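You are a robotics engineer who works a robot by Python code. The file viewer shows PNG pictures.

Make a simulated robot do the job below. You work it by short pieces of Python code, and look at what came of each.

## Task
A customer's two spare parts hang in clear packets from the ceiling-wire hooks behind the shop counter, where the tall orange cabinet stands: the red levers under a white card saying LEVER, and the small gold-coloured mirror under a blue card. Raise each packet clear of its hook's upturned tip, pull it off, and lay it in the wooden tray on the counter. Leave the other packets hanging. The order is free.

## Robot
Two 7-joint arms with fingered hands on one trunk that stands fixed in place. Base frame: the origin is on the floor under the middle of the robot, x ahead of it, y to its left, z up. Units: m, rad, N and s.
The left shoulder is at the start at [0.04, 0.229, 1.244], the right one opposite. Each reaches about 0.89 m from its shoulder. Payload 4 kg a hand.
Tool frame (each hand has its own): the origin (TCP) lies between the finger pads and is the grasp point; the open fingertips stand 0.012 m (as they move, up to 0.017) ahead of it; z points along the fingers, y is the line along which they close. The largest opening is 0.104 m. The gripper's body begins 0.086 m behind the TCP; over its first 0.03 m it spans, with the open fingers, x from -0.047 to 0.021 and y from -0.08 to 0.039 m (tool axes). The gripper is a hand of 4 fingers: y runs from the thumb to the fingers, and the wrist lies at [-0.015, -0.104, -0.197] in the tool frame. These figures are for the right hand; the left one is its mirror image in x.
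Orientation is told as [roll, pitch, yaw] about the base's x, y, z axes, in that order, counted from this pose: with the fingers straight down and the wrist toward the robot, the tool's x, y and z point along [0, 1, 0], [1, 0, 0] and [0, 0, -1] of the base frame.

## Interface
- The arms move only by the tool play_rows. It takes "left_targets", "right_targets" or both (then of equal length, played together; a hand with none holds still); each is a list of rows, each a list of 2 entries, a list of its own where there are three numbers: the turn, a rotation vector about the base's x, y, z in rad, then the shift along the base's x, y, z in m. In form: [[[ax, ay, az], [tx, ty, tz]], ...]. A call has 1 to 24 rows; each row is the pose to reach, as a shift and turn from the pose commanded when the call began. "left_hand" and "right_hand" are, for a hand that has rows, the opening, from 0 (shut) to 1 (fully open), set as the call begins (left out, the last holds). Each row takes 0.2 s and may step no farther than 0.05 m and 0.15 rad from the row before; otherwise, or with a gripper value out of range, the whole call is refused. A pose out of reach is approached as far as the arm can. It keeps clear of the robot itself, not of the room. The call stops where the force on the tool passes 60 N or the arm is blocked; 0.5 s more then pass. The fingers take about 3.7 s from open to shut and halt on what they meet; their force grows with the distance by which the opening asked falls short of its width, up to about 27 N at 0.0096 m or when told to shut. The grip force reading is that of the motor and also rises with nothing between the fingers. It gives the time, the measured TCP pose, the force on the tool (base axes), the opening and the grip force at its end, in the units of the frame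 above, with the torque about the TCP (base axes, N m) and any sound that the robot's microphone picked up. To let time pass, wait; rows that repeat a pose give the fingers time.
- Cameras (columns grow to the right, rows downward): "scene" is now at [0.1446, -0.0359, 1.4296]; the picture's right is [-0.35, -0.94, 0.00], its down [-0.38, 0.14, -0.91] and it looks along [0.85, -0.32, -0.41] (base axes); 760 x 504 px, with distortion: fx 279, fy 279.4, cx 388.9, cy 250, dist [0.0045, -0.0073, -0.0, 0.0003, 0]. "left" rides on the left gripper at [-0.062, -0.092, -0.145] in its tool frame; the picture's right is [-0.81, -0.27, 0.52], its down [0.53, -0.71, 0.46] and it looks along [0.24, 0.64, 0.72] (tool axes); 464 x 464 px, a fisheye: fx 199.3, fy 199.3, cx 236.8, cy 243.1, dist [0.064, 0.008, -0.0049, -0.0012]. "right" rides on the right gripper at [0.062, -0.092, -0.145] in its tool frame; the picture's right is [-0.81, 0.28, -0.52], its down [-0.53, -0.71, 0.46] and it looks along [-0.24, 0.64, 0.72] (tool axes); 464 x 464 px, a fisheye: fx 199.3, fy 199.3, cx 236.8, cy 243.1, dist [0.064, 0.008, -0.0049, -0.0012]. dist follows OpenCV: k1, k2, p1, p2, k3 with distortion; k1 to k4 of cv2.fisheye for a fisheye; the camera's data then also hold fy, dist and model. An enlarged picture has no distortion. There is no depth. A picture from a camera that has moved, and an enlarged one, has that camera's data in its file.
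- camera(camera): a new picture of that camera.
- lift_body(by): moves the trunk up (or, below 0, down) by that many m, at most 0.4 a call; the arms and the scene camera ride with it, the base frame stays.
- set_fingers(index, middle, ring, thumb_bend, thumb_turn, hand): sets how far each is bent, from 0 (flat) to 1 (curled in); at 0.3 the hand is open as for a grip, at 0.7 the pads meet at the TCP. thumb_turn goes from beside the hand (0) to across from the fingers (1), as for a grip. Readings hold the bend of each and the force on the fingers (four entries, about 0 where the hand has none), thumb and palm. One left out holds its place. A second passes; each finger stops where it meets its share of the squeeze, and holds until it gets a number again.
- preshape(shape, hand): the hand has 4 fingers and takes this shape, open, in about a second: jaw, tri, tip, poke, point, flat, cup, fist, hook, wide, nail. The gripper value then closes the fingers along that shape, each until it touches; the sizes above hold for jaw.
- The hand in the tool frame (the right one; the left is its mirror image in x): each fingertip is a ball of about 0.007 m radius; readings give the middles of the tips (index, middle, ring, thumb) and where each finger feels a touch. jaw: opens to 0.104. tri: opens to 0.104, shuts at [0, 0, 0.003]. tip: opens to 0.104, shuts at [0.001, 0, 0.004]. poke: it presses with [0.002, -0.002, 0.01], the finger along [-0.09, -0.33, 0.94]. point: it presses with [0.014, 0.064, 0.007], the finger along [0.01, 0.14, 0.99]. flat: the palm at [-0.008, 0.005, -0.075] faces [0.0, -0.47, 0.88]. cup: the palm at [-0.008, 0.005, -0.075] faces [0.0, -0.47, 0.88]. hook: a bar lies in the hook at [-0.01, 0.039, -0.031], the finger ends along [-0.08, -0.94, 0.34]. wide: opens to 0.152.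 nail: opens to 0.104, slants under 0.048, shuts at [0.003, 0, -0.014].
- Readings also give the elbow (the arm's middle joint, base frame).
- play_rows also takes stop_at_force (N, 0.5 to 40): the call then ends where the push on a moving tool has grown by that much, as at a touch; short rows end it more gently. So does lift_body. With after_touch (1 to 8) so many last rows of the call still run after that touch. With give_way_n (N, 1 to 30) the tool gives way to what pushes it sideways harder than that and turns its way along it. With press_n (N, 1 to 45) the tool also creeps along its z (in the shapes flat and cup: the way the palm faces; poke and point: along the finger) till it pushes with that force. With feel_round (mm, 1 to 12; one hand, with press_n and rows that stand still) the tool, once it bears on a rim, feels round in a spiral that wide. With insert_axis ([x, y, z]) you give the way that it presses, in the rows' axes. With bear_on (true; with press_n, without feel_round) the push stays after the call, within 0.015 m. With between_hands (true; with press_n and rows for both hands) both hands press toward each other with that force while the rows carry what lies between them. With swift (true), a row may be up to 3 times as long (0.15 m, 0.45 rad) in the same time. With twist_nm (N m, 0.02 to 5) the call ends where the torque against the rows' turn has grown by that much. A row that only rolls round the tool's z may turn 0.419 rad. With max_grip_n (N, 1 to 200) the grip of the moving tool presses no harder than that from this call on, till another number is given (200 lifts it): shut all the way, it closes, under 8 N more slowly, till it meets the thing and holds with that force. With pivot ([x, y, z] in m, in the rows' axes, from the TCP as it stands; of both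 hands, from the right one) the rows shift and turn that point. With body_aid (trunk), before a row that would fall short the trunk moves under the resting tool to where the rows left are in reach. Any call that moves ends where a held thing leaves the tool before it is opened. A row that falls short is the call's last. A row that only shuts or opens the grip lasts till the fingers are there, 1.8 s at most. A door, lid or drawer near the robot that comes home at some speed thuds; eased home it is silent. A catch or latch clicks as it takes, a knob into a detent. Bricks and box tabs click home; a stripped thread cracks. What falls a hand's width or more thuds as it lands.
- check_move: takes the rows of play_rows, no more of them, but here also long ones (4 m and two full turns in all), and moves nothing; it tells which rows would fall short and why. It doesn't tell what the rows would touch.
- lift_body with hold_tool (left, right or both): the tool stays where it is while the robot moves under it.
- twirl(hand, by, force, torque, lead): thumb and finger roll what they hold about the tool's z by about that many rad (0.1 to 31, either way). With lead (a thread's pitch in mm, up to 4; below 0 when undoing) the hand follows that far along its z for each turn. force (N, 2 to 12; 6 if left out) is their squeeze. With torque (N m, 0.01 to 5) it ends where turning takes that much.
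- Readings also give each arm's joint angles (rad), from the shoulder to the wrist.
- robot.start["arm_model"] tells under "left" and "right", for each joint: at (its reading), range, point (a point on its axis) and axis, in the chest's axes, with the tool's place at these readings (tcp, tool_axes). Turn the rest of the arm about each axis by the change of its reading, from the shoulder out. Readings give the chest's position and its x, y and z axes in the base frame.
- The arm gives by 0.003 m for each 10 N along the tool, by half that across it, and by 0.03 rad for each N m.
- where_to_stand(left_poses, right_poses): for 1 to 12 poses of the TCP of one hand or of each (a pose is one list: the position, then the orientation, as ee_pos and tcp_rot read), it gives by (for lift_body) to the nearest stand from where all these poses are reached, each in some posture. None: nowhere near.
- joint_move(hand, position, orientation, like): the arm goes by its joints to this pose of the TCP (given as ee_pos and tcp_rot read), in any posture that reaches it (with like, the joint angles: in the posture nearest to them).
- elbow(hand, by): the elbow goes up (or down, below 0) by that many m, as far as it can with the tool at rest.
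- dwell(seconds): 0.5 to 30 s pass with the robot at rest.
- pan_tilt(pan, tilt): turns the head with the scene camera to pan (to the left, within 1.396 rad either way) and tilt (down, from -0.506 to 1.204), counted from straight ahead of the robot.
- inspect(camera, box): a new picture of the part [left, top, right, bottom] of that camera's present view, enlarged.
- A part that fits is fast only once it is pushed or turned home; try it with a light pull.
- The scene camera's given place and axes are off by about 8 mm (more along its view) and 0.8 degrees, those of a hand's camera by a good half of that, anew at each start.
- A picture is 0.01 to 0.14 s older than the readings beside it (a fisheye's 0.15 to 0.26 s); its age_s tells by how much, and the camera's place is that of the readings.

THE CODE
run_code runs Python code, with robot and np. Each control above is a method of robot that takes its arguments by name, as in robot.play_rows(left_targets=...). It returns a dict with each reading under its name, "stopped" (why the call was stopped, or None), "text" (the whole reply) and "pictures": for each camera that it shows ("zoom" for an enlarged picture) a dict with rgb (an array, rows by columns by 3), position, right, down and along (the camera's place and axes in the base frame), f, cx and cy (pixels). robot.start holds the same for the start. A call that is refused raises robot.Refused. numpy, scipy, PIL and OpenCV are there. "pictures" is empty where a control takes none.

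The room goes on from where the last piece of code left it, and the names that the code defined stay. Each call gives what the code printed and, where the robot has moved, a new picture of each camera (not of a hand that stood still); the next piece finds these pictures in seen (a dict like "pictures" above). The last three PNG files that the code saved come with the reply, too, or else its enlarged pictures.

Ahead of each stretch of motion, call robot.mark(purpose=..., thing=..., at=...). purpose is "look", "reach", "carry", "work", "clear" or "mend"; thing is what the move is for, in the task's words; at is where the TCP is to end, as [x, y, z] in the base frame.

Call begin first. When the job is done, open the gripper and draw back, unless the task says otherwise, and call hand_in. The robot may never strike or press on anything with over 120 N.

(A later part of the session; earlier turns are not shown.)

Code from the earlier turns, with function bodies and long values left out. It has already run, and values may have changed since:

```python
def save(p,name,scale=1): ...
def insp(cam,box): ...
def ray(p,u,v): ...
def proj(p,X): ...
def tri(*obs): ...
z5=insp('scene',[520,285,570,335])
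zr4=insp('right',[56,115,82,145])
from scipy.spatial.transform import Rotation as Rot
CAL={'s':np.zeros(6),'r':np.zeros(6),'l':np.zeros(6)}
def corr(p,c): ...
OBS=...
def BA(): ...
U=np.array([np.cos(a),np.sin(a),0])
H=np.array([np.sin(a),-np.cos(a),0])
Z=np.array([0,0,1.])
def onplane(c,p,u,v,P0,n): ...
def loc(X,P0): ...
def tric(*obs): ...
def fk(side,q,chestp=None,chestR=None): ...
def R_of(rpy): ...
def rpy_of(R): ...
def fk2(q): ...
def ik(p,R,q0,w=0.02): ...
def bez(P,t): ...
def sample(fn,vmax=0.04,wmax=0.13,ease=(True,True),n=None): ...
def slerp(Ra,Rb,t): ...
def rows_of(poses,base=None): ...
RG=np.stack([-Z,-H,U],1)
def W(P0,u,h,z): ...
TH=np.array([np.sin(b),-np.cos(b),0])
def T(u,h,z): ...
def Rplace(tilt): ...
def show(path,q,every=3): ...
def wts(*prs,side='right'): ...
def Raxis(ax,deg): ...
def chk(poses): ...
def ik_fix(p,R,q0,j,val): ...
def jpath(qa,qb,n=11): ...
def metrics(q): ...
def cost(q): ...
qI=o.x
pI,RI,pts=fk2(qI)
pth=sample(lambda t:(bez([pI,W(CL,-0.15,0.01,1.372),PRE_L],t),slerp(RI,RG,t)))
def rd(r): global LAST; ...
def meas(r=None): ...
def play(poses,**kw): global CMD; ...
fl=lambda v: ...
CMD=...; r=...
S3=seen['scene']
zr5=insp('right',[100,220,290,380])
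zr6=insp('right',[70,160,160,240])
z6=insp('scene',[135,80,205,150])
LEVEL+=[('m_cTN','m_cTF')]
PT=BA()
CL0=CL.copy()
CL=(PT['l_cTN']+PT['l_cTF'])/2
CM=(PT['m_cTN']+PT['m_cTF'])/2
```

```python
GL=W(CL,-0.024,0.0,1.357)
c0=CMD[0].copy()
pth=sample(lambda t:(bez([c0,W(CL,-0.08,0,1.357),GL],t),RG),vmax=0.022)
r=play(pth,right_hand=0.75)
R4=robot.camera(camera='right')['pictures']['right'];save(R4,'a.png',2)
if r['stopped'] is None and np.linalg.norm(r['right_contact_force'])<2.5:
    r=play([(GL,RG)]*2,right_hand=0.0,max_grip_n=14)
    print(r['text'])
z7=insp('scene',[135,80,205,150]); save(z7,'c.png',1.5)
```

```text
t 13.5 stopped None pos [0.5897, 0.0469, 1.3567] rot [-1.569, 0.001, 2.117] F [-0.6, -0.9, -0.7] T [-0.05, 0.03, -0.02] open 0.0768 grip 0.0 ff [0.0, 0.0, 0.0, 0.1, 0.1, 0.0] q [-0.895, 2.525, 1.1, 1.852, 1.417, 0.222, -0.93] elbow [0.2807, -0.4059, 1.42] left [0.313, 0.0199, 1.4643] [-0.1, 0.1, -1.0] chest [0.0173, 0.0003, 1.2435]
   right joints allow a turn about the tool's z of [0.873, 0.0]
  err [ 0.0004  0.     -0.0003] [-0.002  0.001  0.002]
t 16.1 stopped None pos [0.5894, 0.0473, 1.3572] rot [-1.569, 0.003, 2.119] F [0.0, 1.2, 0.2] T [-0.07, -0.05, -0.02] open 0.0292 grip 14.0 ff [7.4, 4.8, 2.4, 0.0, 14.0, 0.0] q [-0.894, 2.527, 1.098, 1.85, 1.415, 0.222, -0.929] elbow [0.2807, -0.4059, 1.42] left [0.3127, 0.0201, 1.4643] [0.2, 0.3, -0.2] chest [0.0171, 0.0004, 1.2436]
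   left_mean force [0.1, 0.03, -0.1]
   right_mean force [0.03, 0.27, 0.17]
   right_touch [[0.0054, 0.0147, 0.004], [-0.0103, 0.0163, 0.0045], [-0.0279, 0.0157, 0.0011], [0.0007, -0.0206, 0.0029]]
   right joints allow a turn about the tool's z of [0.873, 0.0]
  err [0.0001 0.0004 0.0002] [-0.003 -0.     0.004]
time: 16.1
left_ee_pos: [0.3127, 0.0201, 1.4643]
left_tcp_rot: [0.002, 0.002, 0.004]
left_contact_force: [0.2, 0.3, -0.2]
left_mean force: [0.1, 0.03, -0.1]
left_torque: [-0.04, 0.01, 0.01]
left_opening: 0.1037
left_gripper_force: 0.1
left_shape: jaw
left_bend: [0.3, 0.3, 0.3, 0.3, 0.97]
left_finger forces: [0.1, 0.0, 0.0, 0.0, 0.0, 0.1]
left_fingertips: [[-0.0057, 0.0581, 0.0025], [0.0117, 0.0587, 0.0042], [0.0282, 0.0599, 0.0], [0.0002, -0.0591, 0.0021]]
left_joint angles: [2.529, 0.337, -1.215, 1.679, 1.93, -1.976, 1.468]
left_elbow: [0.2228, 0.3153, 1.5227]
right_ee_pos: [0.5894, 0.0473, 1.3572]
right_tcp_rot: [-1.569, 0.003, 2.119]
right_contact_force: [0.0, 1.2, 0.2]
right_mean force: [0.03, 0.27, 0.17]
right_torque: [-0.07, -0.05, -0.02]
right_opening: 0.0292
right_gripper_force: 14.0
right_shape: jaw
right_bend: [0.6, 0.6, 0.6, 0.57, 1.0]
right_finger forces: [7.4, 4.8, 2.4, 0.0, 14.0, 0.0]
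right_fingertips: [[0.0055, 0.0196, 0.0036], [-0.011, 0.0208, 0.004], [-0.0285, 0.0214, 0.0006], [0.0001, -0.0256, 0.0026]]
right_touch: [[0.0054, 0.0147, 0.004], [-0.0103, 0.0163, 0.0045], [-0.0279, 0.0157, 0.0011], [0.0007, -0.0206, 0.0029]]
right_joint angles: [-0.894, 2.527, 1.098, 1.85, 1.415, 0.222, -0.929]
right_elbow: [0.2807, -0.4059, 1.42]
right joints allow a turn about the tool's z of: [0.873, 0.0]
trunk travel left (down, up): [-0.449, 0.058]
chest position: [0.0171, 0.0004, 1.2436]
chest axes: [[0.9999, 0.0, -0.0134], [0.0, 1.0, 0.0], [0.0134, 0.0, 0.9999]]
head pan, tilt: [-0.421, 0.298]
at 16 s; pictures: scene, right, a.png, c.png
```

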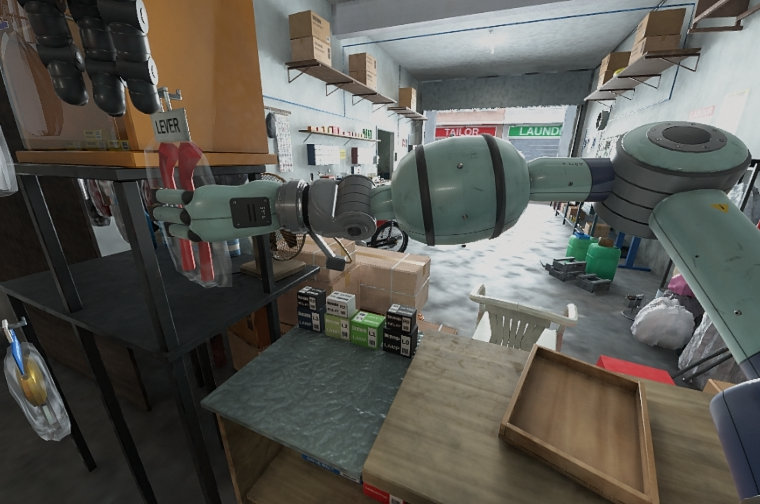

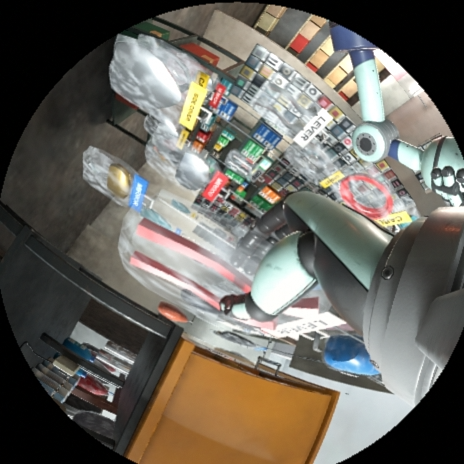

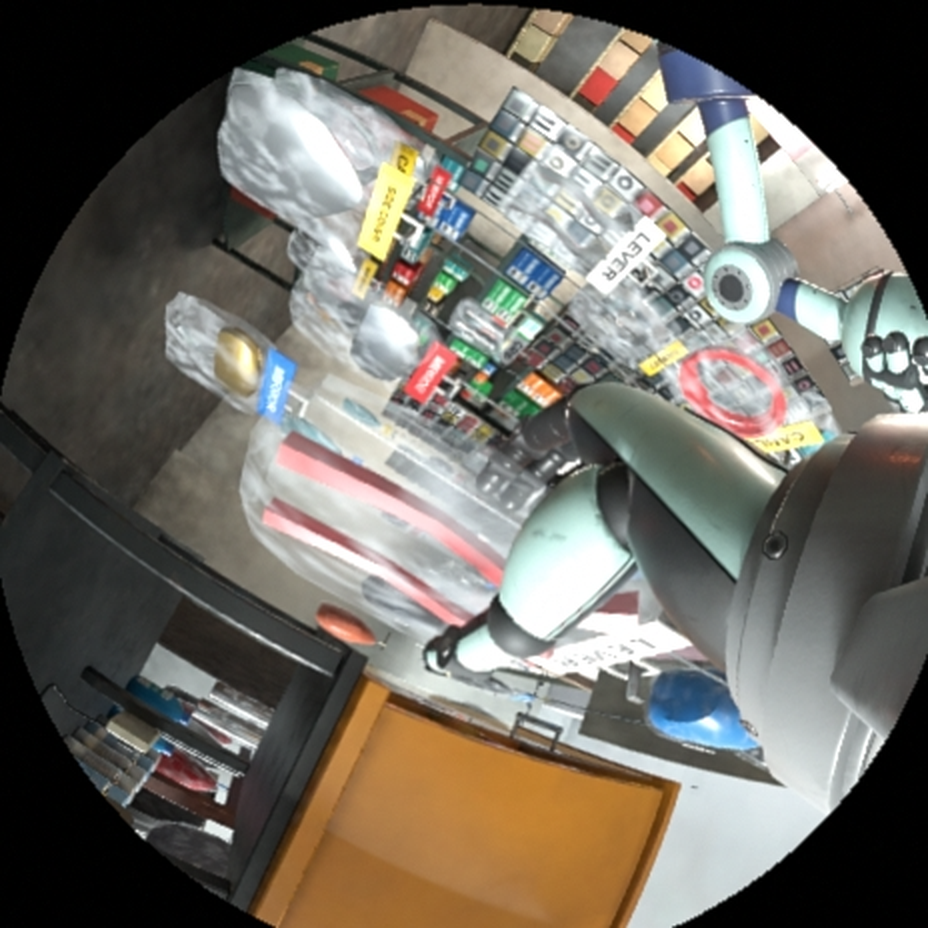

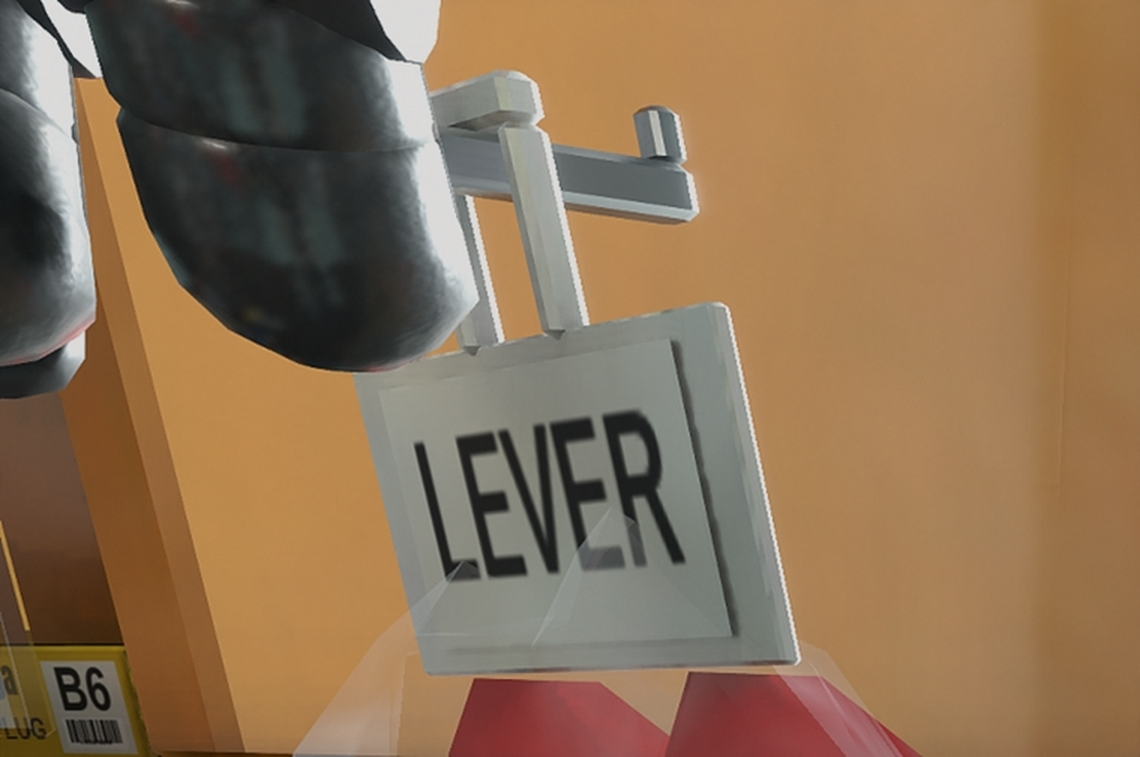

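```python
robot.mark(purpose='work',thing='the packet of red levers, raised clear of the hook tip and pulled off',at=fl(GL+0.011*Z+0.05*H))
up=[(GL+d*Z,RG) for d in (0.003,0.008,0.011)]
print(chk(up+[(GL+0.011*Z+d*H,RG) for d in (0.02,0.04,0.06)]))
r=play(up)
z8=insp('scene',[135,80,205,150]); save(z8,'c.png',1.5)
z9=insp('right',[290,310,345,365]); save(z9,'b.png',2)
```

```text
every row is in reach
right fingertips at the last pose, as now bent (base frame): [[0.613, 0.015, 1.362], [0.613, 0.016, 1.379], [0.61, 0.014, 1.396], [0.636, -0.025, 1.368]]
t 17.1 stopped None pos [0.5891, 0.0469, 1.3672] rot [-1.567, 0.004, 2.117] F [0.1, 0.4, -2.0] T [-0.01, 0.07, 0.01] open 0.029 grip 14.5 ff [8.0, 4.1, 1.7, 0.0, 13.8, 0.0] q [-0.887, 2.527, 1.115, 1.836, 1.34, 0.206, -0.84] elbow [0.281, -0.4054, 1.4212] left [0.3128, 0.0201, 1.4645] [-0.5, -0.3, 0.5] chest [0.0176, 0.0006, 1.2447]
   right_touch [[0.0065, 0.0157, 0.0043], [-0.0105, 0.0149, 0.0036], [-0.0275, 0.0153, -0.0003], [0.0015, -0.0206, 0.0032]]
   right joints allow a turn about the tool's z of [0.873, 0.0]
  err [-0.0002  0.     -0.0008] [-0.005  0.001  0.002]
at 17 s; pictures: scene, right, c.png, b.png
```

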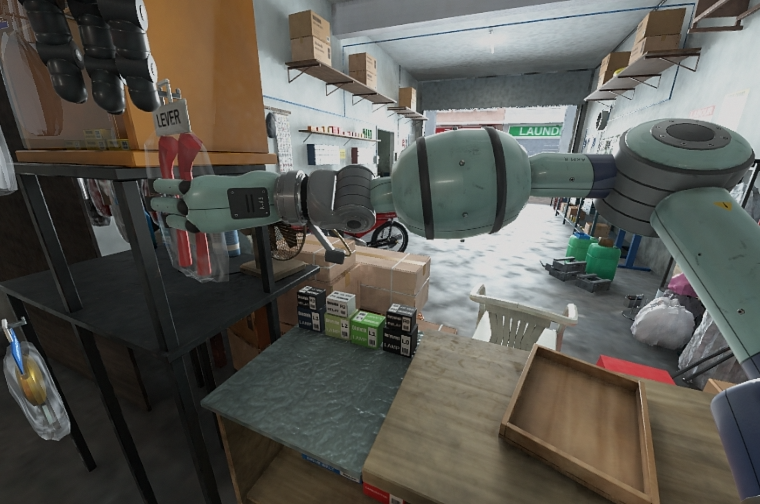

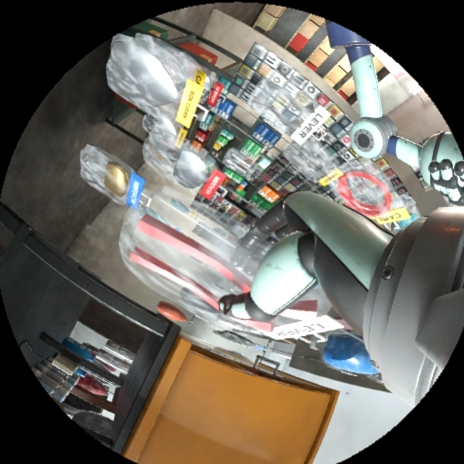

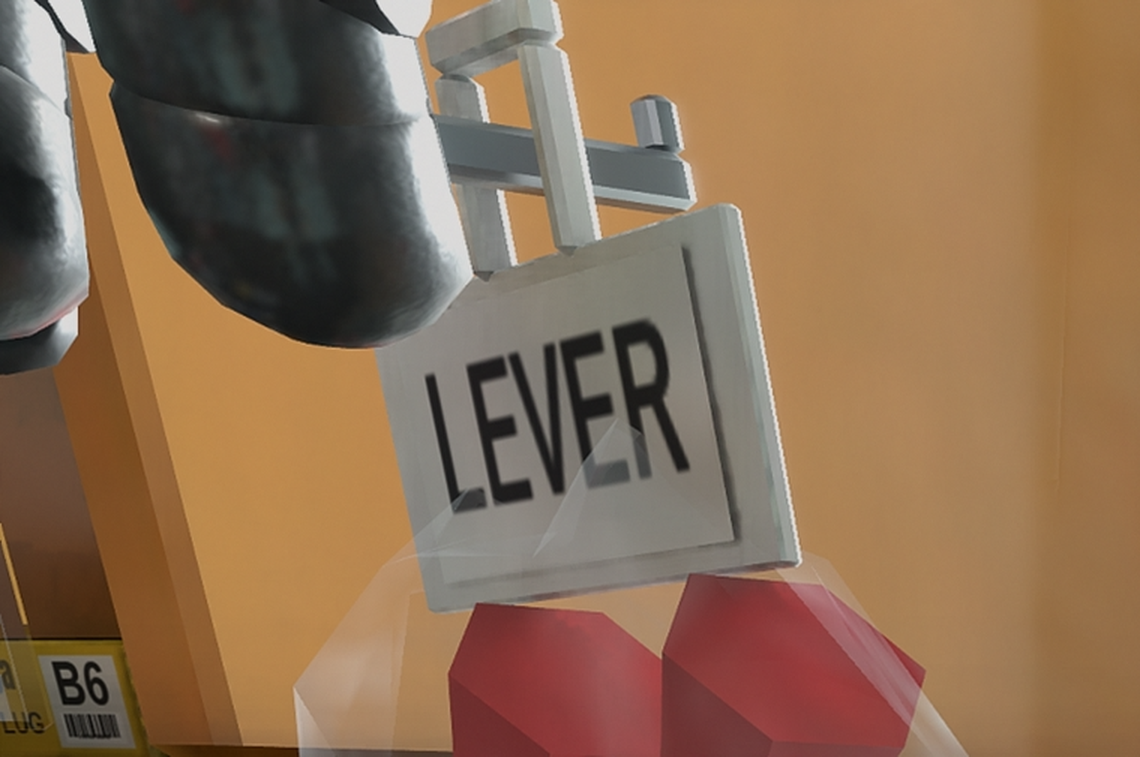

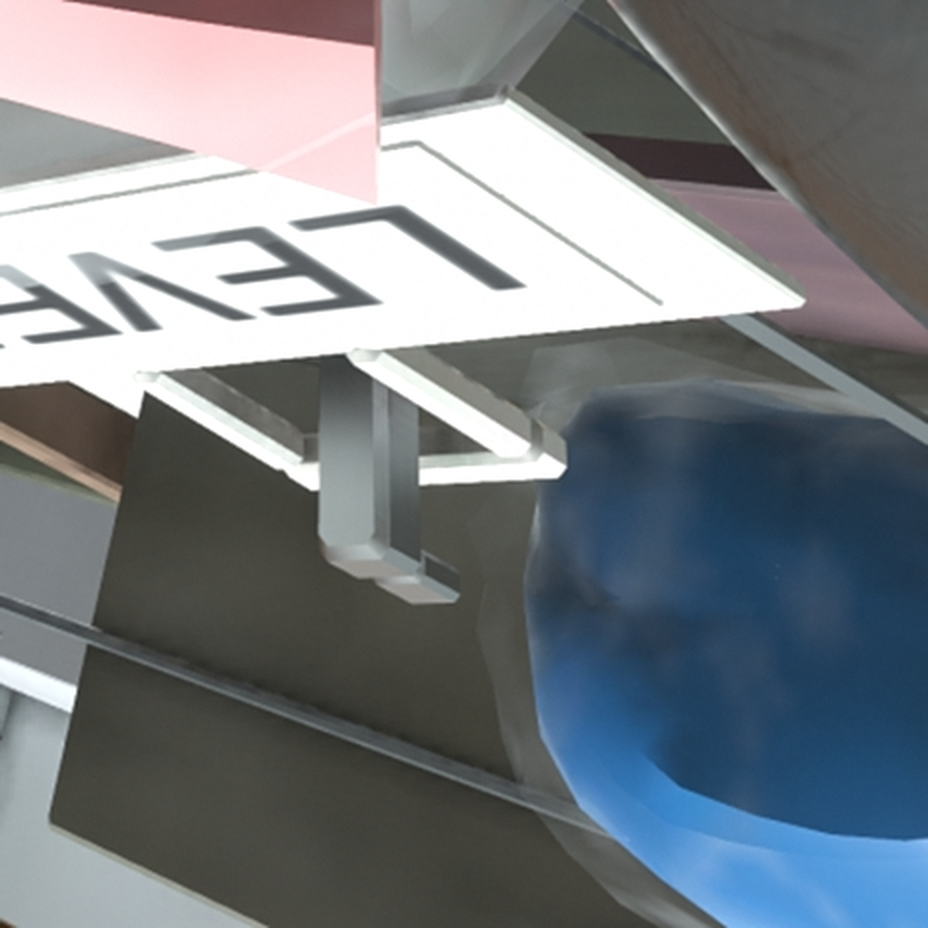

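```python
for nm,a_,b_ in [('tiptop',(652,97),(455,585)),('tipbot',(690,207),(352,555)),('nearpost bot',(577,245),(372,350)),('nearpost top',(542,44),(530,440)),('farpost bot',(493,270),(160,372)),('farpost top',(460,78),(295,455)),('cTN',(728,206),(800,300)),('cBN',(792,564),(505,92))]:
    X,e=tric(('s',z8,a_[0]/1.5,a_[1]/1.5),('r',z9,b_[0]/2,b_[1]/2));print(nm,loc(X,CL),e)
```

```text
tiptop [-0.0014  0.0183  1.51  ] [0.0006, 0.0006]
tipbot [0.     0.0201 1.4987] [0.0001, 0.0001]
nearpost bot [-0.0079  0.0051  1.4919] [0.0004, 0.0004]
nearpost top [-0.0086  0.0055  1.5122] [0.0004, 0.0004]
farpost bot [0.0175 0.005  1.4914] [0.0005, 0.0005]
farpost top [0.0183 0.0057 1.5116] [0.0001, 0.0001]
cTN [-0.0493  0.0051  1.4922] [0.0002, 0.0002]
cBN [-0.0506  0.0041  1.4566] [0.0001, 0.0001]
at 17 s; pictures: none, as the robot has not moved
```

```python
TC=(PT['t_NL']+PT['t_NR']+PT['t_FR']+PT['t_FL'])/2
OFF=GL+0.013*Z-0.004*U
A=OFF+0.045*H
for tl,zz,ctrl in [(0,1.0,0.2),(15,1.0,0.2),(25,1.0,0.2),(40,1.0,0.2),(-10,1.0,0.2)]:
    B=T(-0.10+0.094*np.sin(np.radians(tl)),-0.015,zz)
    fn=lambda t:(bez([A,A+0.12*H,B+ctrl*Z,B],t),slerp(RG,Rplace(tl),t))
    seq=[(A,RG)]+[fn(t) for t in np.linspace(0.1,1,10)]+[(T(-0.035,-0.015,0.923),Rplace(50)),(T(0.05,-0.015,0.95),Rplace(50))]
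    A2=seq[-1][0];B2=W(CM,-0.115,0,1.085)
    seq2=[(bez([A2,A2+0.2*Z,B2+0.2*H,B2],t),slerp(Rplace(50),RG,t)) for t in np.linspace(0.15,1,7)]+[(W(CM,-0.02,0,1.085),RG)]
    print(tl,chk(seq+seq2))
    q=show(seq,np.array(LAST['right_joint angles']),2)
```

```text
0 right hand would fall short: row 5, 6, 7, 8, 9, 10, 11, 12, 13, 14, 15, 16, 17, 18, 19, 20, 21 (row 5: joint 1 at its end (1 is at the shoulder); short by 0.017 m and 0.017 rad; another posture of the arm reaches the last pose; with body_aid the robot looks for a place from which the rows are in reach)
right fingertips at the last pose, as now bent (base frame): [[0.654, 0.335, 1.079], [0.654, 0.335, 1.096], [0.651, 0.333, 1.113], [0.677, 0.295, 1.084]]
0 [0.6092 0.0063 1.37  ] [-0.78  2.52  0.93  1.78  1.18  0.37 -0.63] 0.0 0.0 elbow [ 0.28 -0.41  1.44] wrist [ 0.49 -0.19  1.38]
2 [ 0.6518 -0.1806  1.3507] [-0.5   2.42  0.44  1.68  1.    0.56 -0.06] 0.0 0.0 elbow [ 0.21 -0.45  1.46] wrist [ 0.5  -0.34  1.39]
4 [ 0.6994 -0.5374  1.2974] [-1.12  2.4   0.18  0.25  0.86  1.46  0.76] 0.0007 0.004 elbow [ 0.3  -0.46  1.33] wrist [ 0.54 -0.66  1.38]
6 [ 0.7438 -0.9425  1.2166] [-1.14  2.18 -0.    0.32  0.92  0.8   0.73] 0.1707 0.696 elbow [ 0.25 -0.51  1.3 ] wrist [ 0.44 -0.76  1.3 ]
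8 [ 0.7765 -1.2746  1.1153] [-1.14  2.07  0.    0.41  0.9   0.41  0.69] 0.4207 1.02 elbow [ 0.22 -0.53  1.28] wrist [ 0.39 -0.8   1.25]
10 [ 0.7892 -1.4122  1.    ] [-1.14  2.01 -0.    0.49  0.82  0.27  0.82] 0.5571 1.093 elbow [ 0.2  -0.54  1.28] wrist [ 0.37 -0.8   1.21]
12 [ 0.9194 -1.3377  0.95  ] [-1.14  2.15 -0.    0.6  -0.31  0.18  1.45] 0.5889 1.129 elbow [ 0.24 -0.52  1.29] wrist [ 0.44 -0.75  1.21]
15 right hand would fall short: row 5, 6, 7, 8, 9, 10, 11, 12, 13, 14, 15, 16, 17, 18, 19, 20, 21 (row 5: joint 1 at its end (1 is at the shoulder); short by 0.017 m and 0.017 rad; another posture of the arm reaches the last pose; with body_aid the robot looks for a place from which the rows are in reach)
right fingertips at the last pose, as now bent (base frame): [[0.654, 0.335, 1.079], [0.654, 0.335, 1.096], [0.651, 0.333, 1.113], [0.677, 0.295, 1.084]]
0 [0.6092 0.0063 1.37  ] [-0.78  2.52  0.93  1.78  1.18  0.37 -0.63] 0.0 0.0 elbow [ 0.28 -0.41  1.44] wrist [ 0.49 -0.19  1.38]
2 [ 0.654  -0.1794  1.3507] [-0.47  2.47  0.4   1.68  1.    0.54 -0.02] 0.0 0.0 elbow [ 0.21 -0.43  1.48] wrist [ 0.5  -0.33  1.41]
4 [ 0.7068 -0.5331  1.2974] [-1.06  2.44  0.08  0.3   0.82  1.4   0.78] 0.0004 0.002 elbow [ 0.3  -0.45  1.34] wrist [ 0.54 -0.65  1.4 ]
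6 [ 0.7574 -0.9346  1.2166] [-1.14  2.23 -0.    0.31  0.76  0.75  0.77] 0.1703 0.673 elbow [ 0.26 -0.5   1.3 ] wrist [ 0.46 -0.75  1.31]
8 [ 0.7954 -1.2637  1.1153] [-1.14  2.1  -0.    0.42  0.69  0.37  0.75] 0.4218 0.985 elbow [ 0.23 -0.53  1.29] wrist [ 0.41 -0.78  1.26]
10 [ 0.8103 -1.4002  1.    ] [-1.14  2.05 -0.    0.5   0.52  0.24  0.95] 0.5587 1.084 elbow [ 0.21 -0.53  1.28] wrist [ 0.39 -0.79  1.22]
12 [ 0.9194 -1.3377  0.95  ] [-1.14  2.15 -0.    0.6  -0.31  0.18  1.45] 0.5889 1.129 elbow [ 0.24 -0.52  1.29] wrist [ 0.44 -0.75  1.21]
25 right hand would fall short: row 5, 6, 7, 8, 9, 10, 11, 12, 13, 14, 15, 16, 17, 19, 20, 21 (row 5: joint 1 at its end (1 is at the shoulder); short by 0.017 m and 0.017 rad; another posture of the arm reaches the last pose; with body_aid the robot looks for a place from which the rows are in reach)
right fingertips at the last pose, as now bent (base frame): [[0.654, 0.335, 1.079], [0.654, 0.335, 1.096], [0.651, 0.333, 1.113], [0.677, 0.295, 1.084]]
0 [0.6092 0.0063 1.37  ] [-0.78  2.52  0.93  1.78  1.18  0.37 -0.63] 0.0 0.0 elbow [ 0.28 -0.41  1.44] wrist [ 0.49 -0.19  1.38]
2 [ 0.6554 -0.1786  1.3507] [-0.45  2.51  0.37  1.68  1.01  0.53  0.01] 0.0 0.0 elbow [ 0.21 -0.42  1.49] wrist [ 0.5  -0.33  1.41]
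4 [ 0.7116 -0.5304  1.2974] [-1.03  2.48  0.01  0.31  0.79  1.37  0.81] 0.0003 0.002 elbow [ 0.31 -0.44  1.35] wrist [ 0.55 -0.63  1.42]
6 [ 0.7661 -0.9297  1.2166] [-1.14  2.25 -0.    0.31  0.65  0.72  0.79] 0.1704 0.66 elbow [ 0.27 -0.5   1.3 ] wrist [ 0.47 -0.74  1.32]
8 [ 0.8074 -1.2569  1.1153] [-1.14  2.12 -0.    0.42  0.53  0.35  0.8 ] 0.423 0.967 elbow [ 0.23 -0.52  1.29] wrist [ 0.42 -0.78  1.26]
10 [ 0.8237 -1.3925  1.    ] [-1.14  2.07 -0.    0.51  0.29  0.22  1.06] 0.5602 1.088 elbow [ 0.22 -0.53  1.28] wrist [ 0.4  -0.79  1.22]
12 [ 0.9194 -1.3377  0.95  ] [-1.14  2.15 -0.    0.6  -0.31  0.18  1.45] 0.5889 1.129 elbow [ 0.24 -0.52  1.29] wrist [ 0.44 -0.75  1.21]
40 right hand would fall short: row 5, 6, 7, 8, 9, 10, 11, 12, 13, 14, 15, 16, 17, 18, 19, 20, 21 (row 5: joint 1, 2 at its end (1 is at the shoulder); short by 0.017 m and 0.017 rad; another posture of the arm reaches the last pose; with body_aid the robot looks for a place from which the rows are in reach)
right fingertips at the last pose, as now bent (base frame): [[0.654, 0.335, 1.079], [0.654, 0.335, 1.096], [0.651, 0.333, 1.113], [0.677, 0.295, 1.084]]
0 [0.6092 0.0063 1.37  ] [-0.78  2.52  0.93  1.78  1.18  0.37 -0.63] 0.0 0.0 elbow [ 0.28 -0.41  1.44] wrist [ 0.49 -0.19  1.38]
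2 [ 0.6572 -0.1775  1.3507] [-0.43  2.56  0.35  1.67  0.96  0.5   0.08] 0.0 0.0 elbow [ 0.21 -0.41  1.5 ] wrist [ 0.5  -0.32  1.42]
4 [ 0.7179 -0.5268  1.2974] [-1.02  2.52  0.01  0.3   0.67  1.34  0.86] 0.0003 0.002 elbow [ 0.31 -0.43  1.36] wrist [ 0.56 -0.61  1.43]
6 [ 0.7777 -0.923   1.2166] [-1.14  2.29 -0.    0.31  0.48  0.68  0.84] 0.171 0.643 elbow [ 0.28 -0.49  1.31] wrist [ 0.49 -0.72  1.33]
8 [ 0.8235 -1.2477  1.1153] [-1.14  2.15 -0.    0.44  0.28  0.32  0.89] 0.425 0.948 elbow [ 0.24 -0.52  1.29] wrist [ 0.44 -0.77  1.26]
10 [ 0.8417 -1.3822  1.    ] [-1.14  2.1  -0.    0.52 -0.08  0.21  1.27] 0.5628 1.112 elbow [ 0.23 -0.53  1.29] wrist [ 0.41 -0.78  1.22]
12 [ 0.9194 -1.3377  0.95  ] [-1.14  2.15 -0.    0.6  -0.31  0.18  1.45] 0.5889 1.129 elbow [ 0.24 -0.52  1.29] wrist [ 0.44 -0.75  1.21]
-10 right hand would fall short: row 5, 6, 7, 8, 9, 10, 11, 12, 13, 14, 15, 16, 17, 18, 19, 20, 21 (row 5: joint 1 at its end (1 is at the shoulder); short by 0.019 m and 0.017 rad; another posture of the arm reaches the last pose; with body_aid the robot looks for a place from which the rows are in reach)
right fingertips at the last pose, as now bent (base frame): [[0.654, 0.335, 1.079], [0.654, 0.335, 1.096], [0.651, 0.333, 1.113], [0.677, 0.295, 1.084]]
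0 [0.6092 0.0063 1.37  ] [-0.78  2.52  0.93  1.78  1.18  0.37 -0.63] 0.0 0.0 elbow [ 0.28 -0.41  1.44] wrist [ 0.49 -0.19  1.38]
2 [ 0.6503 -0.1815  1.3507] [-0.53  2.39  0.47  1.68  1.    0.58 -0.09] 0.0 0.0 elbow [ 0.21 -0.45  1.45] wrist [ 0.5  -0.35  1.39]
4 [ 0.6944 -0.5402  1.2974] [-1.14  2.37  0.19  0.26  0.93  1.49  0.73] 0.0014 0.008 elbow [ 0.3  -0.46  1.32] wrist [ 0.53 -0.68  1.37]
6 [ 0.7346 -0.9477  1.2166] [-1.14  2.16 -0.    0.33  1.01  0.83  0.7 ] 0.1715 0.713 elbow [ 0.24 -0.52  1.29] wrist [ 0.43 -0.77  1.29]
8 [ 0.7638 -1.2818  1.1153] [-1.14  2.05 -0.    0.41  1.03  0.43  0.66] 0.4204 1.048 elbow [ 0.21 -0.53  1.28] wrist [ 0.38 -0.8   1.25]
10 [ 0.7751 -1.4204  1.    ] [-1.14  1.99 -0.    0.49  1.    0.29  0.76] 0.5566 1.109 elbow [ 0.2  -0.54  1.27] wrist [ 0.36 -0.81  1.21]
12 [ 0.9194 -1.3377  0.95  ] [-1.14  2.15 -0.    0.6  -0.31  0.18  1.45] 0.5889 1.129 elbow [ 0.24 -0.52  1.29] wrist [ 0.44 -0.75  1.21]
at 17 s; pictures: scene
```

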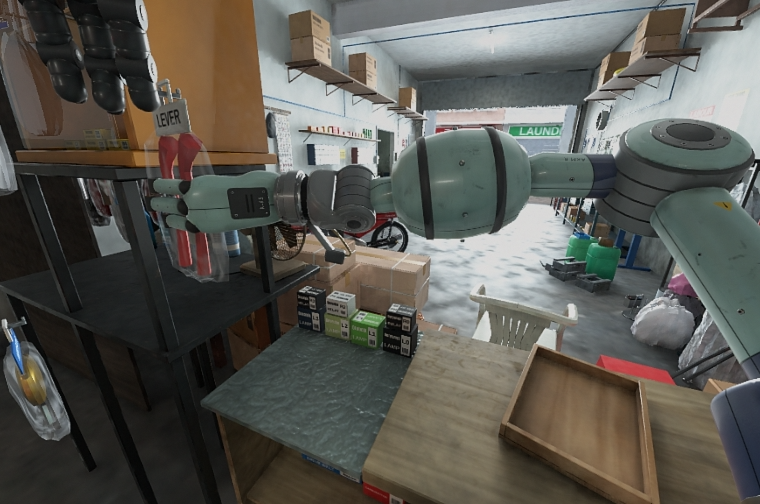

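```python
TC=(PT['t_NL']+PT['t_NR']+PT['t_FR']+PT['t_FL'])/4;print(TC)
def tail(tl=50):
    s=[(T(-0.035,-0.015,0.923),Rplace(tl)),(T(0.05,-0.015,0.95),Rplace(tl))]
    A2=s[-1][0];B2=W(CM,-0.115,0,1.085)
    return s+[(bez([A2,A2+0.2*Z,B2+0.2*H,B2],t),slerp(Rplace(tl),RG,t)) for t in np.linspace(0.15,1,7)]+[(W(CM,-0.02,0,1.085),RG)]
for tl,zz,ctrl in [(0,1.0,0.2),(15,1.0,0.2),(30,1.0,0.2),(-10,1.0,0.2)]:
    B=T(-0.10+0.094*np.sin(np.radians(tl)),-0.015,zz)
    fn=lambda t:(bez([A,A+0.12*H,B+ctrl*Z,B],t),slerp(RG,Rplace(tl),t))
    seq=[(A,RG)]+[fn(t) for t in np.linspace(0.1,1,10)]
    print(tl,chk(seq+tail()).split('\n')[0])
    q=show(seq+tail()[:2],np.array(LAST['right_joint angles']),2)
```

```text
[ 0.4417 -0.6878  0.8829]
0 right hand would fall short: row 12, 13, 17, 18, 19, 20, 21 (row 12: joint 1 at its end (1 is at the shoulder); short by 0.011 m and 0.087 rad; another posture of the arm reaches the last pose; with body_aid the robot looks for a place from which the rows are in reach)
0 [0.6092 0.0063 1.37  ] [-0.78  2.52  0.93  1.78  1.18  0.37 -0.63] 0.0 0.0 elbow [ 0.28 -0.41  1.44] wrist [ 0.49 -0.19  1.38]
2 [ 0.6058 -0.1091  1.3507] [-0.52  2.36  0.65  1.91  1.2   0.28 -0.29] 0.0 0.0 elbow [ 0.21 -0.46  1.45] wrist [ 0.46 -0.27  1.39]
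4 [ 0.5439 -0.2953  1.2974] [ 0.01  2.39 -0.15  2.02  1.    0.54  0.2 ] 0.0 0.0 elbow [ 0.09 -0.47  1.49] wrist [ 0.38 -0.42  1.38]
6 [ 0.4575 -0.4968  1.2166] [ 0.07  2.47 -0.75  1.83  0.8   0.92  0.5 ] 0.0 0.0 elbow [ 0.06 -0.46  1.5 ] wrist [ 0.3  -0.59  1.34]
8 [ 0.3807 -0.6583  1.1153] [-0.16  2.29 -0.98  1.4   0.69  1.14  0.75] 0.0 0.0 elbow [ 0.11 -0.5   1.45] wrist [ 0.25 -0.73  1.28]
10 [ 0.3475 -0.7245  1.    ] [-0.59  2.1  -0.82  1.06  0.63  1.14  1.08] 0.0 0.0 elbow [ 0.16 -0.54  1.36] wrist [ 0.26 -0.79  1.2 ]
12 [ 0.4777 -0.6499  0.95  ] [-1.14  2.39 -0.    0.93 -0.56  1.04  2.21] 0.0123 0.066 elbow [ 0.3  -0.46  1.32] wrist [ 0.54 -0.61  1.17]
15 right hand would fall short: row 12, 13, 17, 18, 19, 20, 21 (row 12: joint 1 at its end (1 is at the shoulder); short by 0.013 m and 0.087 rad; another posture of the arm reaches the last pose; with body_aid the robot looks for a place from which the rows are in reach)
0 [0.6092 0.0063 1.37  ] [-0.78  2.52  0.93  1.78  1.18  0.37 -0.63] 0.0 0.0 elbow [ 0.28 -0.41  1.44] wrist [ 0.49 -0.19  1.38]
2 [ 0.608  -0.1079  1.3507] [-0.47  2.42  0.6   1.9   1.2   0.26 -0.23] 0.0 0.0 elbow [ 0.2  -0.44  1.47] wrist [ 0.46 -0.26  1.41]
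4 [ 0.5514 -0.291   1.2974] [-0.03  2.54 -0.14  2.    1.01  0.53  0.28] 0.0 0.0 elbow [ 0.1  -0.43  1.52] wrist [ 0.39 -0.4   1.4 ]
6 [ 0.4712 -0.489   1.2166] [ 0.01  2.56 -0.65  1.83  0.7   0.8   0.65] 0.0 0.0 elbow [ 0.08 -0.43  1.52] wrist [ 0.33 -0.56  1.37]
8 [ 0.3996 -0.6475  1.1153] [-0.27  2.42 -0.88  1.46  0.6   0.98  0.87] 0.0 0.0 elbow [ 0.14 -0.47  1.47] wrist [ 0.3  -0.7   1.31]
10 [ 0.3686 -0.7124  1.    ] [-0.76  2.29 -0.78  1.12  0.58  1.03  1.21] 0.0 0.0 elbow [ 0.22 -0.5   1.38] wrist [ 0.33 -0.75  1.22]
12 [ 0.4777 -0.6499  0.95  ] [-1.14  2.39 -0.    0.93 -0.56  1.04  2.21] 0.0123 0.066 elbow [ 0.3  -0.46  1.32] wrist [ 0.54 -0.61  1.17]
30 right hand would fall short: row 12, 13, 17, 18, 19, 20, 21 (row 12: joint 1 at its end (1 is at the shoulder); short by 0.015 m and 0.07 rad; another posture of the arm reaches the last pose; with body_aid the robot looks for a place from which the rows are in reach)
0 [0.6092 0.0063 1.37  ] [-0.78  2.52  0.93  1.78  1.18  0.37 -0.63] 0.0 0.0 elbow [ 0.28 -0.41  1.44] wrist [ 0.49 -0.19  1.38]
2 [ 0.6101 -0.1067  1.3507] [-0.42  2.49  0.54  1.89  1.2   0.26 -0.17] 0.0 0.0 elbow [ 0.2  -0.42  1.49] wrist [ 0.46 -0.25  1.42]
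4 [ 0.5583 -0.287   1.2974] [-0.05  2.56 -0.06  1.97  0.74  0.43  0.57] 0.0 0.0 elbow [ 0.1  -0.42  1.53] wrist [ 0.4  -0.38  1.42]
6 [ 0.4839 -0.4817  1.2166] [ 0.    2.56 -0.5   1.82  0.37  0.66  0.98] 0.0 0.0 elbow [ 0.09 -0.43  1.52] wrist [ 0.36 -0.53  1.4 ]
8 [ 0.4172 -0.6374  1.1153] [-0.31  2.48 -0.73  1.49  0.3   0.84  1.16] 0.0 0.0 elbow [ 0.16 -0.46  1.48] wrist [ 0.35 -0.65  1.33]
10 [ 0.3883 -0.7011  1.    ] [-0.87  2.4  -0.66  1.11  0.32  0.97  1.5 ] 0.0 0.0 elbow [ 0.26 -0.47  1.38] wrist [ 0.4  -0.71  1.22]
12 [ 0.4777 -0.6499  0.95  ] [-1.14  2.39 -0.    0.93 -0.56  1.04  2.21] 0.0123 0.066 elbow [ 0.3  -0.46  1.32] wrist [ 0.54 -0.61  1.17]
-10 every row is in reach
0 [0.6092 0.0063 1.37  ] [-0.78  2.52  0.93  1.78  1.18  0.37 -0.63] 0.0 0.0 elbow [ 0.28 -0.41  1.44] wrist [ 0.49 -0.19  1.38]
2 [ 0.6044 -0.11    1.3507] [-0.56  2.33  0.68  1.92  1.2   0.3  -0.32] 0.0 0.0 elbow [ 0.21 -0.47  1.44] wrist [ 0.46 -0.28  1.39]
4 [ 0.5389 -0.2981  1.2974] [ 0.03  2.31 -0.16  2.03  0.99  0.56  0.16] 0.0 0.0 elbow [ 0.08 -0.49  1.47] wrist [ 0.38 -0.44  1.37]
6 [ 0.4483 -0.502   1.2166] [ 0.14  2.39 -0.8   1.81  0.81  0.99  0.45] 0.0 0.0 elbow [ 0.05 -0.48  1.48] wrist [ 0.29 -0.61  1.32]
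8 [ 0.368  -0.6656  1.1153] [-0.06  2.2  -1.04  1.34  0.7   1.24  0.71] 0.0 0.0 elbow [ 0.08 -0.52  1.42] wrist [ 0.22 -0.76  1.26]
10 [ 0.3333 -0.7326  1.    ] [-0.42  1.95 -0.86  0.97  0.59  1.24  1.05] 0.0 0.0 elbow [ 0.12 -0.56  1.33] wrist [ 0.22 -0.81  1.18]
12 [ 0.4777 -0.6499  0.95  ] [-1.14  2.39 -0.    0.93 -0.56  1.04  2.21] 0.0123 0.066 elbow [ 0.3  -0.46  1.32] wrist [ 0.54 -0.61  1.17]
at 17 s; pictures: scene
```

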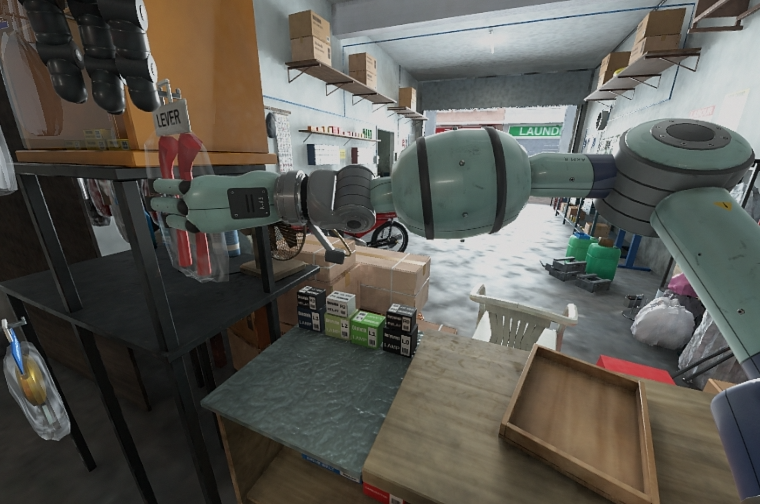

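```python
def ss(t,a,b): x=np.clip((t-a)/(b-a),0,1);return x*x*(3-2*x)
def ramp(t,a,b): x=np.clip((t-a)/(b-a),0,1);return 0.5*x+0.5*x*x*(3-2*x)
def Rmix(y,p,tilt):  # y,p in 0..1
    return Raxis(Z,-91.4*y)@RG@Raxis([0,1,0],90*p)@Raxis([1,0,0],tilt)
print(np.abs(Rmix(1,1,50)-Rplace(50)).max())
def carry(A,B,tl,ye,ps,ts,c2):
    return lambda t:(bez([A,A+0.12*H,B+c2,B],t),Rmix(ramp(t,0,ye),ramp(t,ps,0.95),tl*ss(t,ts,1.15)/ss(1,ts,1.15)))
for ye,ps,tl,c2 in [(0.7,0.3,0,-0.1*TH+0.12*Z),(0.7,0.3,20,-0.1*TH+0.12*Z),(0.6,0.4,20,-0.1*TH+0.12*Z),(0.6,0.5,20,-0.1*TH+0.12*Z),(0.7,0.45,20,-0.1*TH+0.08*Z),(0.6,0.4,20,-0.12*TH+0.06*Z),(0.6,0.4,45,-0.12*TH+0.06*Z),(0.5,0.4,45,-0.12*TH+0.06*Z)]:
    B=T(-0.10+0.094*np.sin(np.radians(tl)),-0.015,1.02)
    fn=carry(A,B,tl,ye,ps,0.75,c2)
    seq=[(A,RG)]+[fn(t) for t in np.linspace(0,1,13)[1:]]
    print(ye,ps,tl,c2,len(sample(fn,0.046,0.14)),chk(seq+tail()).split('\n')[0][:110])
```

```text
2.220446049250313e-16
0.7 0.3 0 [-0.0497  0.0868  0.12  ] 23 every row is in reach
0.7 0.3 20 [-0.0497  0.0868  0.12  ] 23 right hand would fall short: row 14, 15, 20, 21, 22, 23 (row 14: joint 1 at its end (1 is at the shoulder); sh
0.6 0.4 20 [-0.0497  0.0868  0.12  ] 25 right hand would fall short: row 14, 15, 20, 21, 22, 23 (row 14: joint 1 at its end (1 is at the shoulder); sh
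0.6 0.5 20 [-0.0497  0.0868  0.12  ] 26 right hand would fall short: row 7, 8, 9, 10 (row 7: joint 4 at its end (1 is at the shoulder); short by 0.053
0.7 0.45 20 [-0.0497  0.0868  0.08  ] 25 right hand would fall short: row 7, 8, 9, 14, 15, 20, 21, 22, 23 (row 7: joint 4, 5 at its end (1 is at the sh
0.6 0.4 20 [-0.0596  0.1041  0.06  ] 25 right hand would fall short: row 7, 8, 9, 14, 15, 20, 21, 22, 23 (row 7: joint 4 at its end (1 is at the shoul
0.6 0.4 45 [-0.0596  0.1041  0.06  ] 27 right hand would fall short: row 14, 15, 20, 21, 22, 23 (row 14: joint 1 at its end (1 is at the shoulder); sh
0.5 0.4 45 [-0.0596  0.1041  0.06  ] 28 right hand would fall short: row 14, 15, 20, 21, 22, 23 (row 14: joint 1 at its end (1 is at the shoulder); sh
at 17 s; pictures: scene
```

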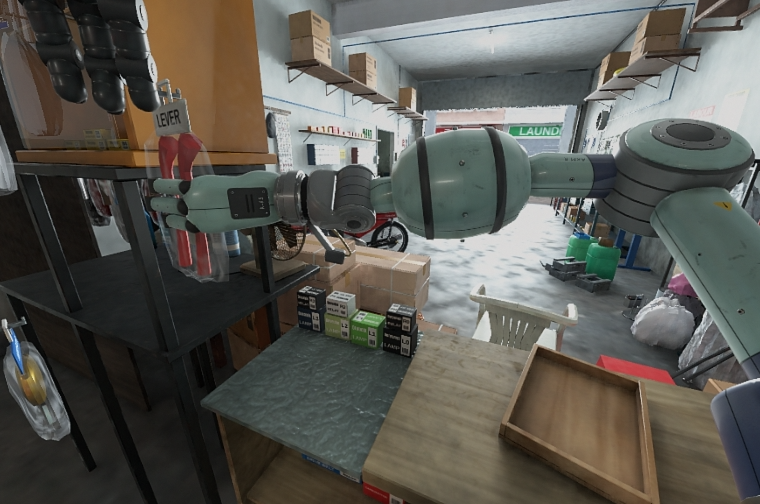

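```python
pull=[(GL+0.0125*Z-0.003*U+0.002*H,RG),(OFF+0.006*H,RG)]+[(OFF+d*H,RG) for d in (0.011,0.016,0.021,0.026,0.031)]
r=play(pull,stop_at_force=4.0,max_grip_n=20)
z8=insp('scene',[145,72,225,150]); save(z8,'c.png',1.5)
```

```text
t 19.0 stopped None pos [0.6025, 0.0179, 1.3705] rot [-1.568, 0.002, 2.118] F [0.5, 0.0, -2.4] T [-0.04, 0.03, -0.03] open 0.0275 grip 20.4 ff [10.7, 5.6, 3.3, 0.0, 19.6, 0.1] q [-0.796, 2.52, 0.97, 1.801, 1.215, 0.328, -0.672] elbow [0.2631, -0.407, 1.4374] left [0.313, 0.02, 1.4643] [-0.5, -0.1, 0.1] chest [0.0177, 0.0006, 1.2447]
   right_touch [[0.0058, 0.0158, 0.004], [-0.0109, 0.0149, 0.0035], [-0.027, 0.0138, 0.0002], [0.0012, -0.0209, 0.0033]]
   right joints allow a turn about the tool's z of [1.222, -0.175]
  err [ 0.0006 -0.0004  0.0005] [-0.003  0.001  0.003]
at 19 s; pictures: scene, right, c.png
```

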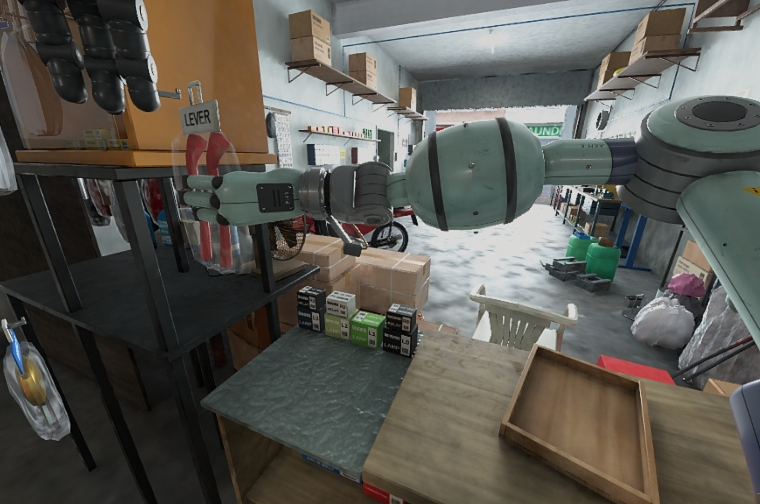

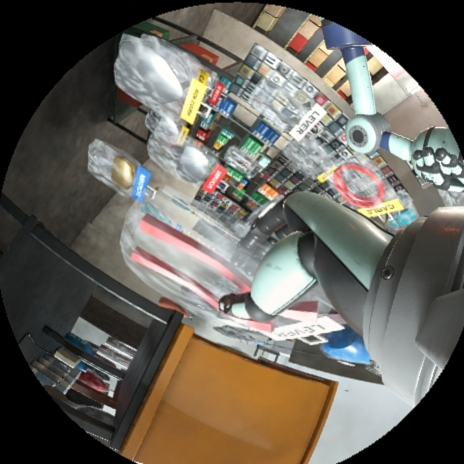

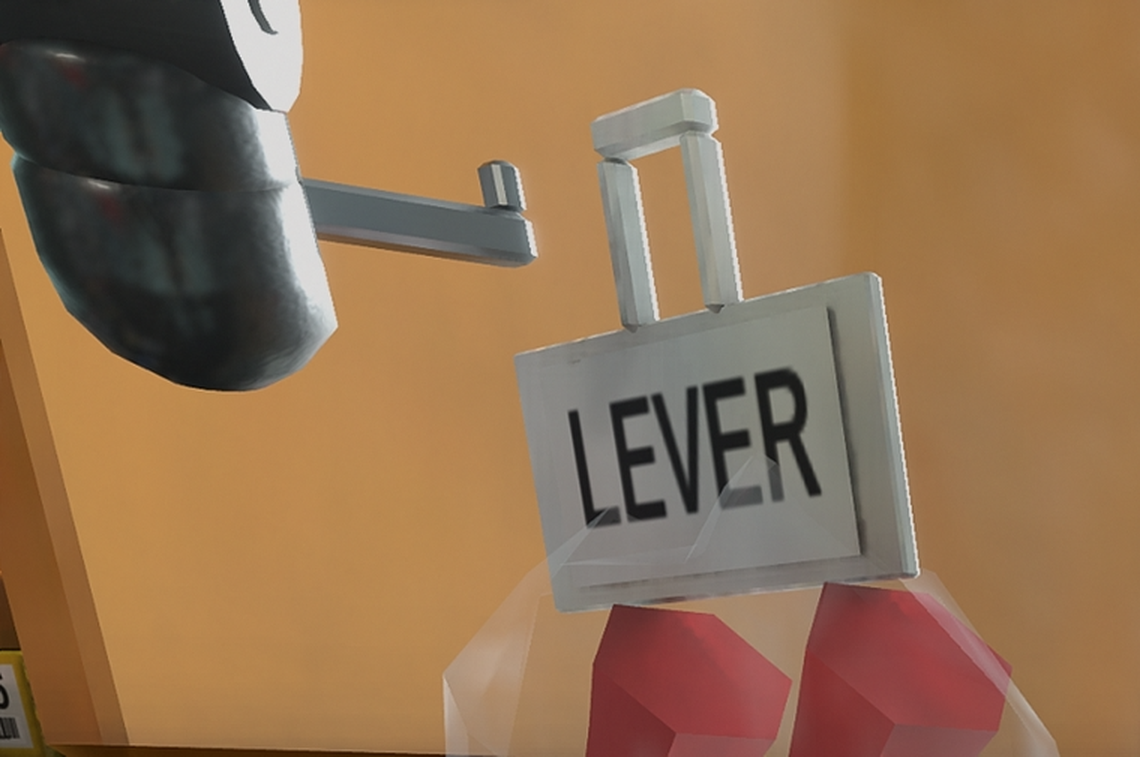

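```python
A=CMD[0].copy()
for ye,ps,tl,zz,uu in [(0.7,0.3,0,1.02,-0.10),(0.7,0.3,0,1.0,-0.10),(0.7,0.3,5,1.0,-0.09),(0.7,0.3,10,1.0,-0.08),(0.8,0.2,0,1.0,-0.10),(0.6,0.3,0,1.0,-0.10),(0.6,0.3,10,1.0,-0.08),(0.6,0.4,0,1.0,-0.10),(0.6,0.4,10,1.0,-0.08),(0.65,0.35,0,1.0,-0.10)]:
    B=T(uu,-0.015,zz)
    fn=carry(A,B,tl,ye,ps,0.75,-0.1*TH+0.13*Z)
    seq=[fn(t) for t in np.linspace(0,1,14)[1:]]
    print(ye,ps,tl,zz,uu,len(sample(fn,0.046,0.14)),chk(seq+tail()).split('\n')[0][:110])
```

```text
0.7 0.3 0 1.02 -0.1 23 every row is in reach
0.7 0.3 0 1.0 -0.1 23 every row is in reach
0.7 0.3 5 1.0 -0.09 23 every row is in reach
0.7 0.3 10 1.0 -0.08 23 every row is in reach
0.8 0.2 0 1.0 -0.1 22 every row is in reach
0.6 0.3 0 1.0 -0.1 24 every row is in reach
0.6 0.3 10 1.0 -0.08 24 every row is in reach
0.6 0.4 0 1.0 -0.1 24 right hand would fall short: row 6, 7, 8, 9, 10 (row 6: joint 4 at its end (1 is at the shoulder); short by 0.
0.6 0.4 10 1.0 -0.08 24 right hand would fall short: row 6, 7, 8, 9 (row 6: joint 4 at its end (1 is at the shoulder); short by 0.033 
0.65 0.35 0 1.0 -0.1 23 right hand would fall short: row 6, 7, 8 (row 6: joint 4 at its end (1 is at the shoulder); short by 0.032 m a
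at 19 s; pictures: scene
```

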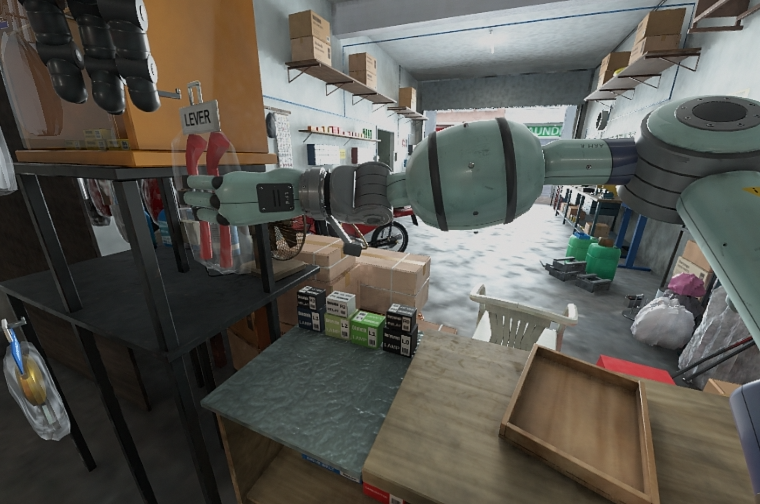

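```python
B=T(-0.10,-0.02,1.008)
pth=sample(carry(A,B,0,0.73,0.26,0.75,-0.1*TH+0.13*Z),0.045,0.135)
corners=np.array([[x,0,z] for x in(-0.155,0.118) for z in(-0.055,0.104)])
zmin=min((p+corners@R.T)[:,2].min() for p,R in pth);t=chk(pth);print(len(pth),zmin,t)
if zmin>0.895 and t.startswith('every'):
    robot.mark(purpose='carry',thing='the packet of red levers, to the wooden tray',at=fl(T(-0.035,-0.02,0.92)))
    r=play(pth)
    za=insp('scene',[480,290,720,500]); save(za,'c.png',1.5)
```

```text
23 0.904 every row is in reach
right fingertips at the last pose, as now bent (base frame): [[0.359, -0.705, 1.004], [0.368, -0.72, 1.004], [0.375, -0.734, 1.008], [0.323, -0.732, 1.005]]
t 24.5 stopped None pos [0.3457, -0.7191, 1.0073] rot [0.0, 0.001, 0.523] F [0.2, 0.5, -2.4] T [0.04, -0.01, 0.01] open 0.0269 grip 20.2 ff [10.0, 6.1, 4.0, 0.0, 20.1, 0.0] q [-0.588, 1.304, 0.874, 1.105, 1.855, -1.449, -1.192] elbow [0.013, -0.5672, 1.178] left [0.3128, 0.0197, 1.4644] [-0.6, 0.8, 0.7] chest [0.0172, 0.0003, 1.2447]
   right_touch [[0.0061, 0.0148, 0.004], [-0.0113, 0.0149, 0.004], [-0.0265, 0.0154, -0.0002], [-0.0003, -0.0205, 0.0029]]
   right joints allow a turn about the tool's z of [3.84, -0.524]
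  err [ 0.0007  0.001  -0.0007] [-0.     0.001  0.003]
at 25 s; pictures: scene, right, c.png
```

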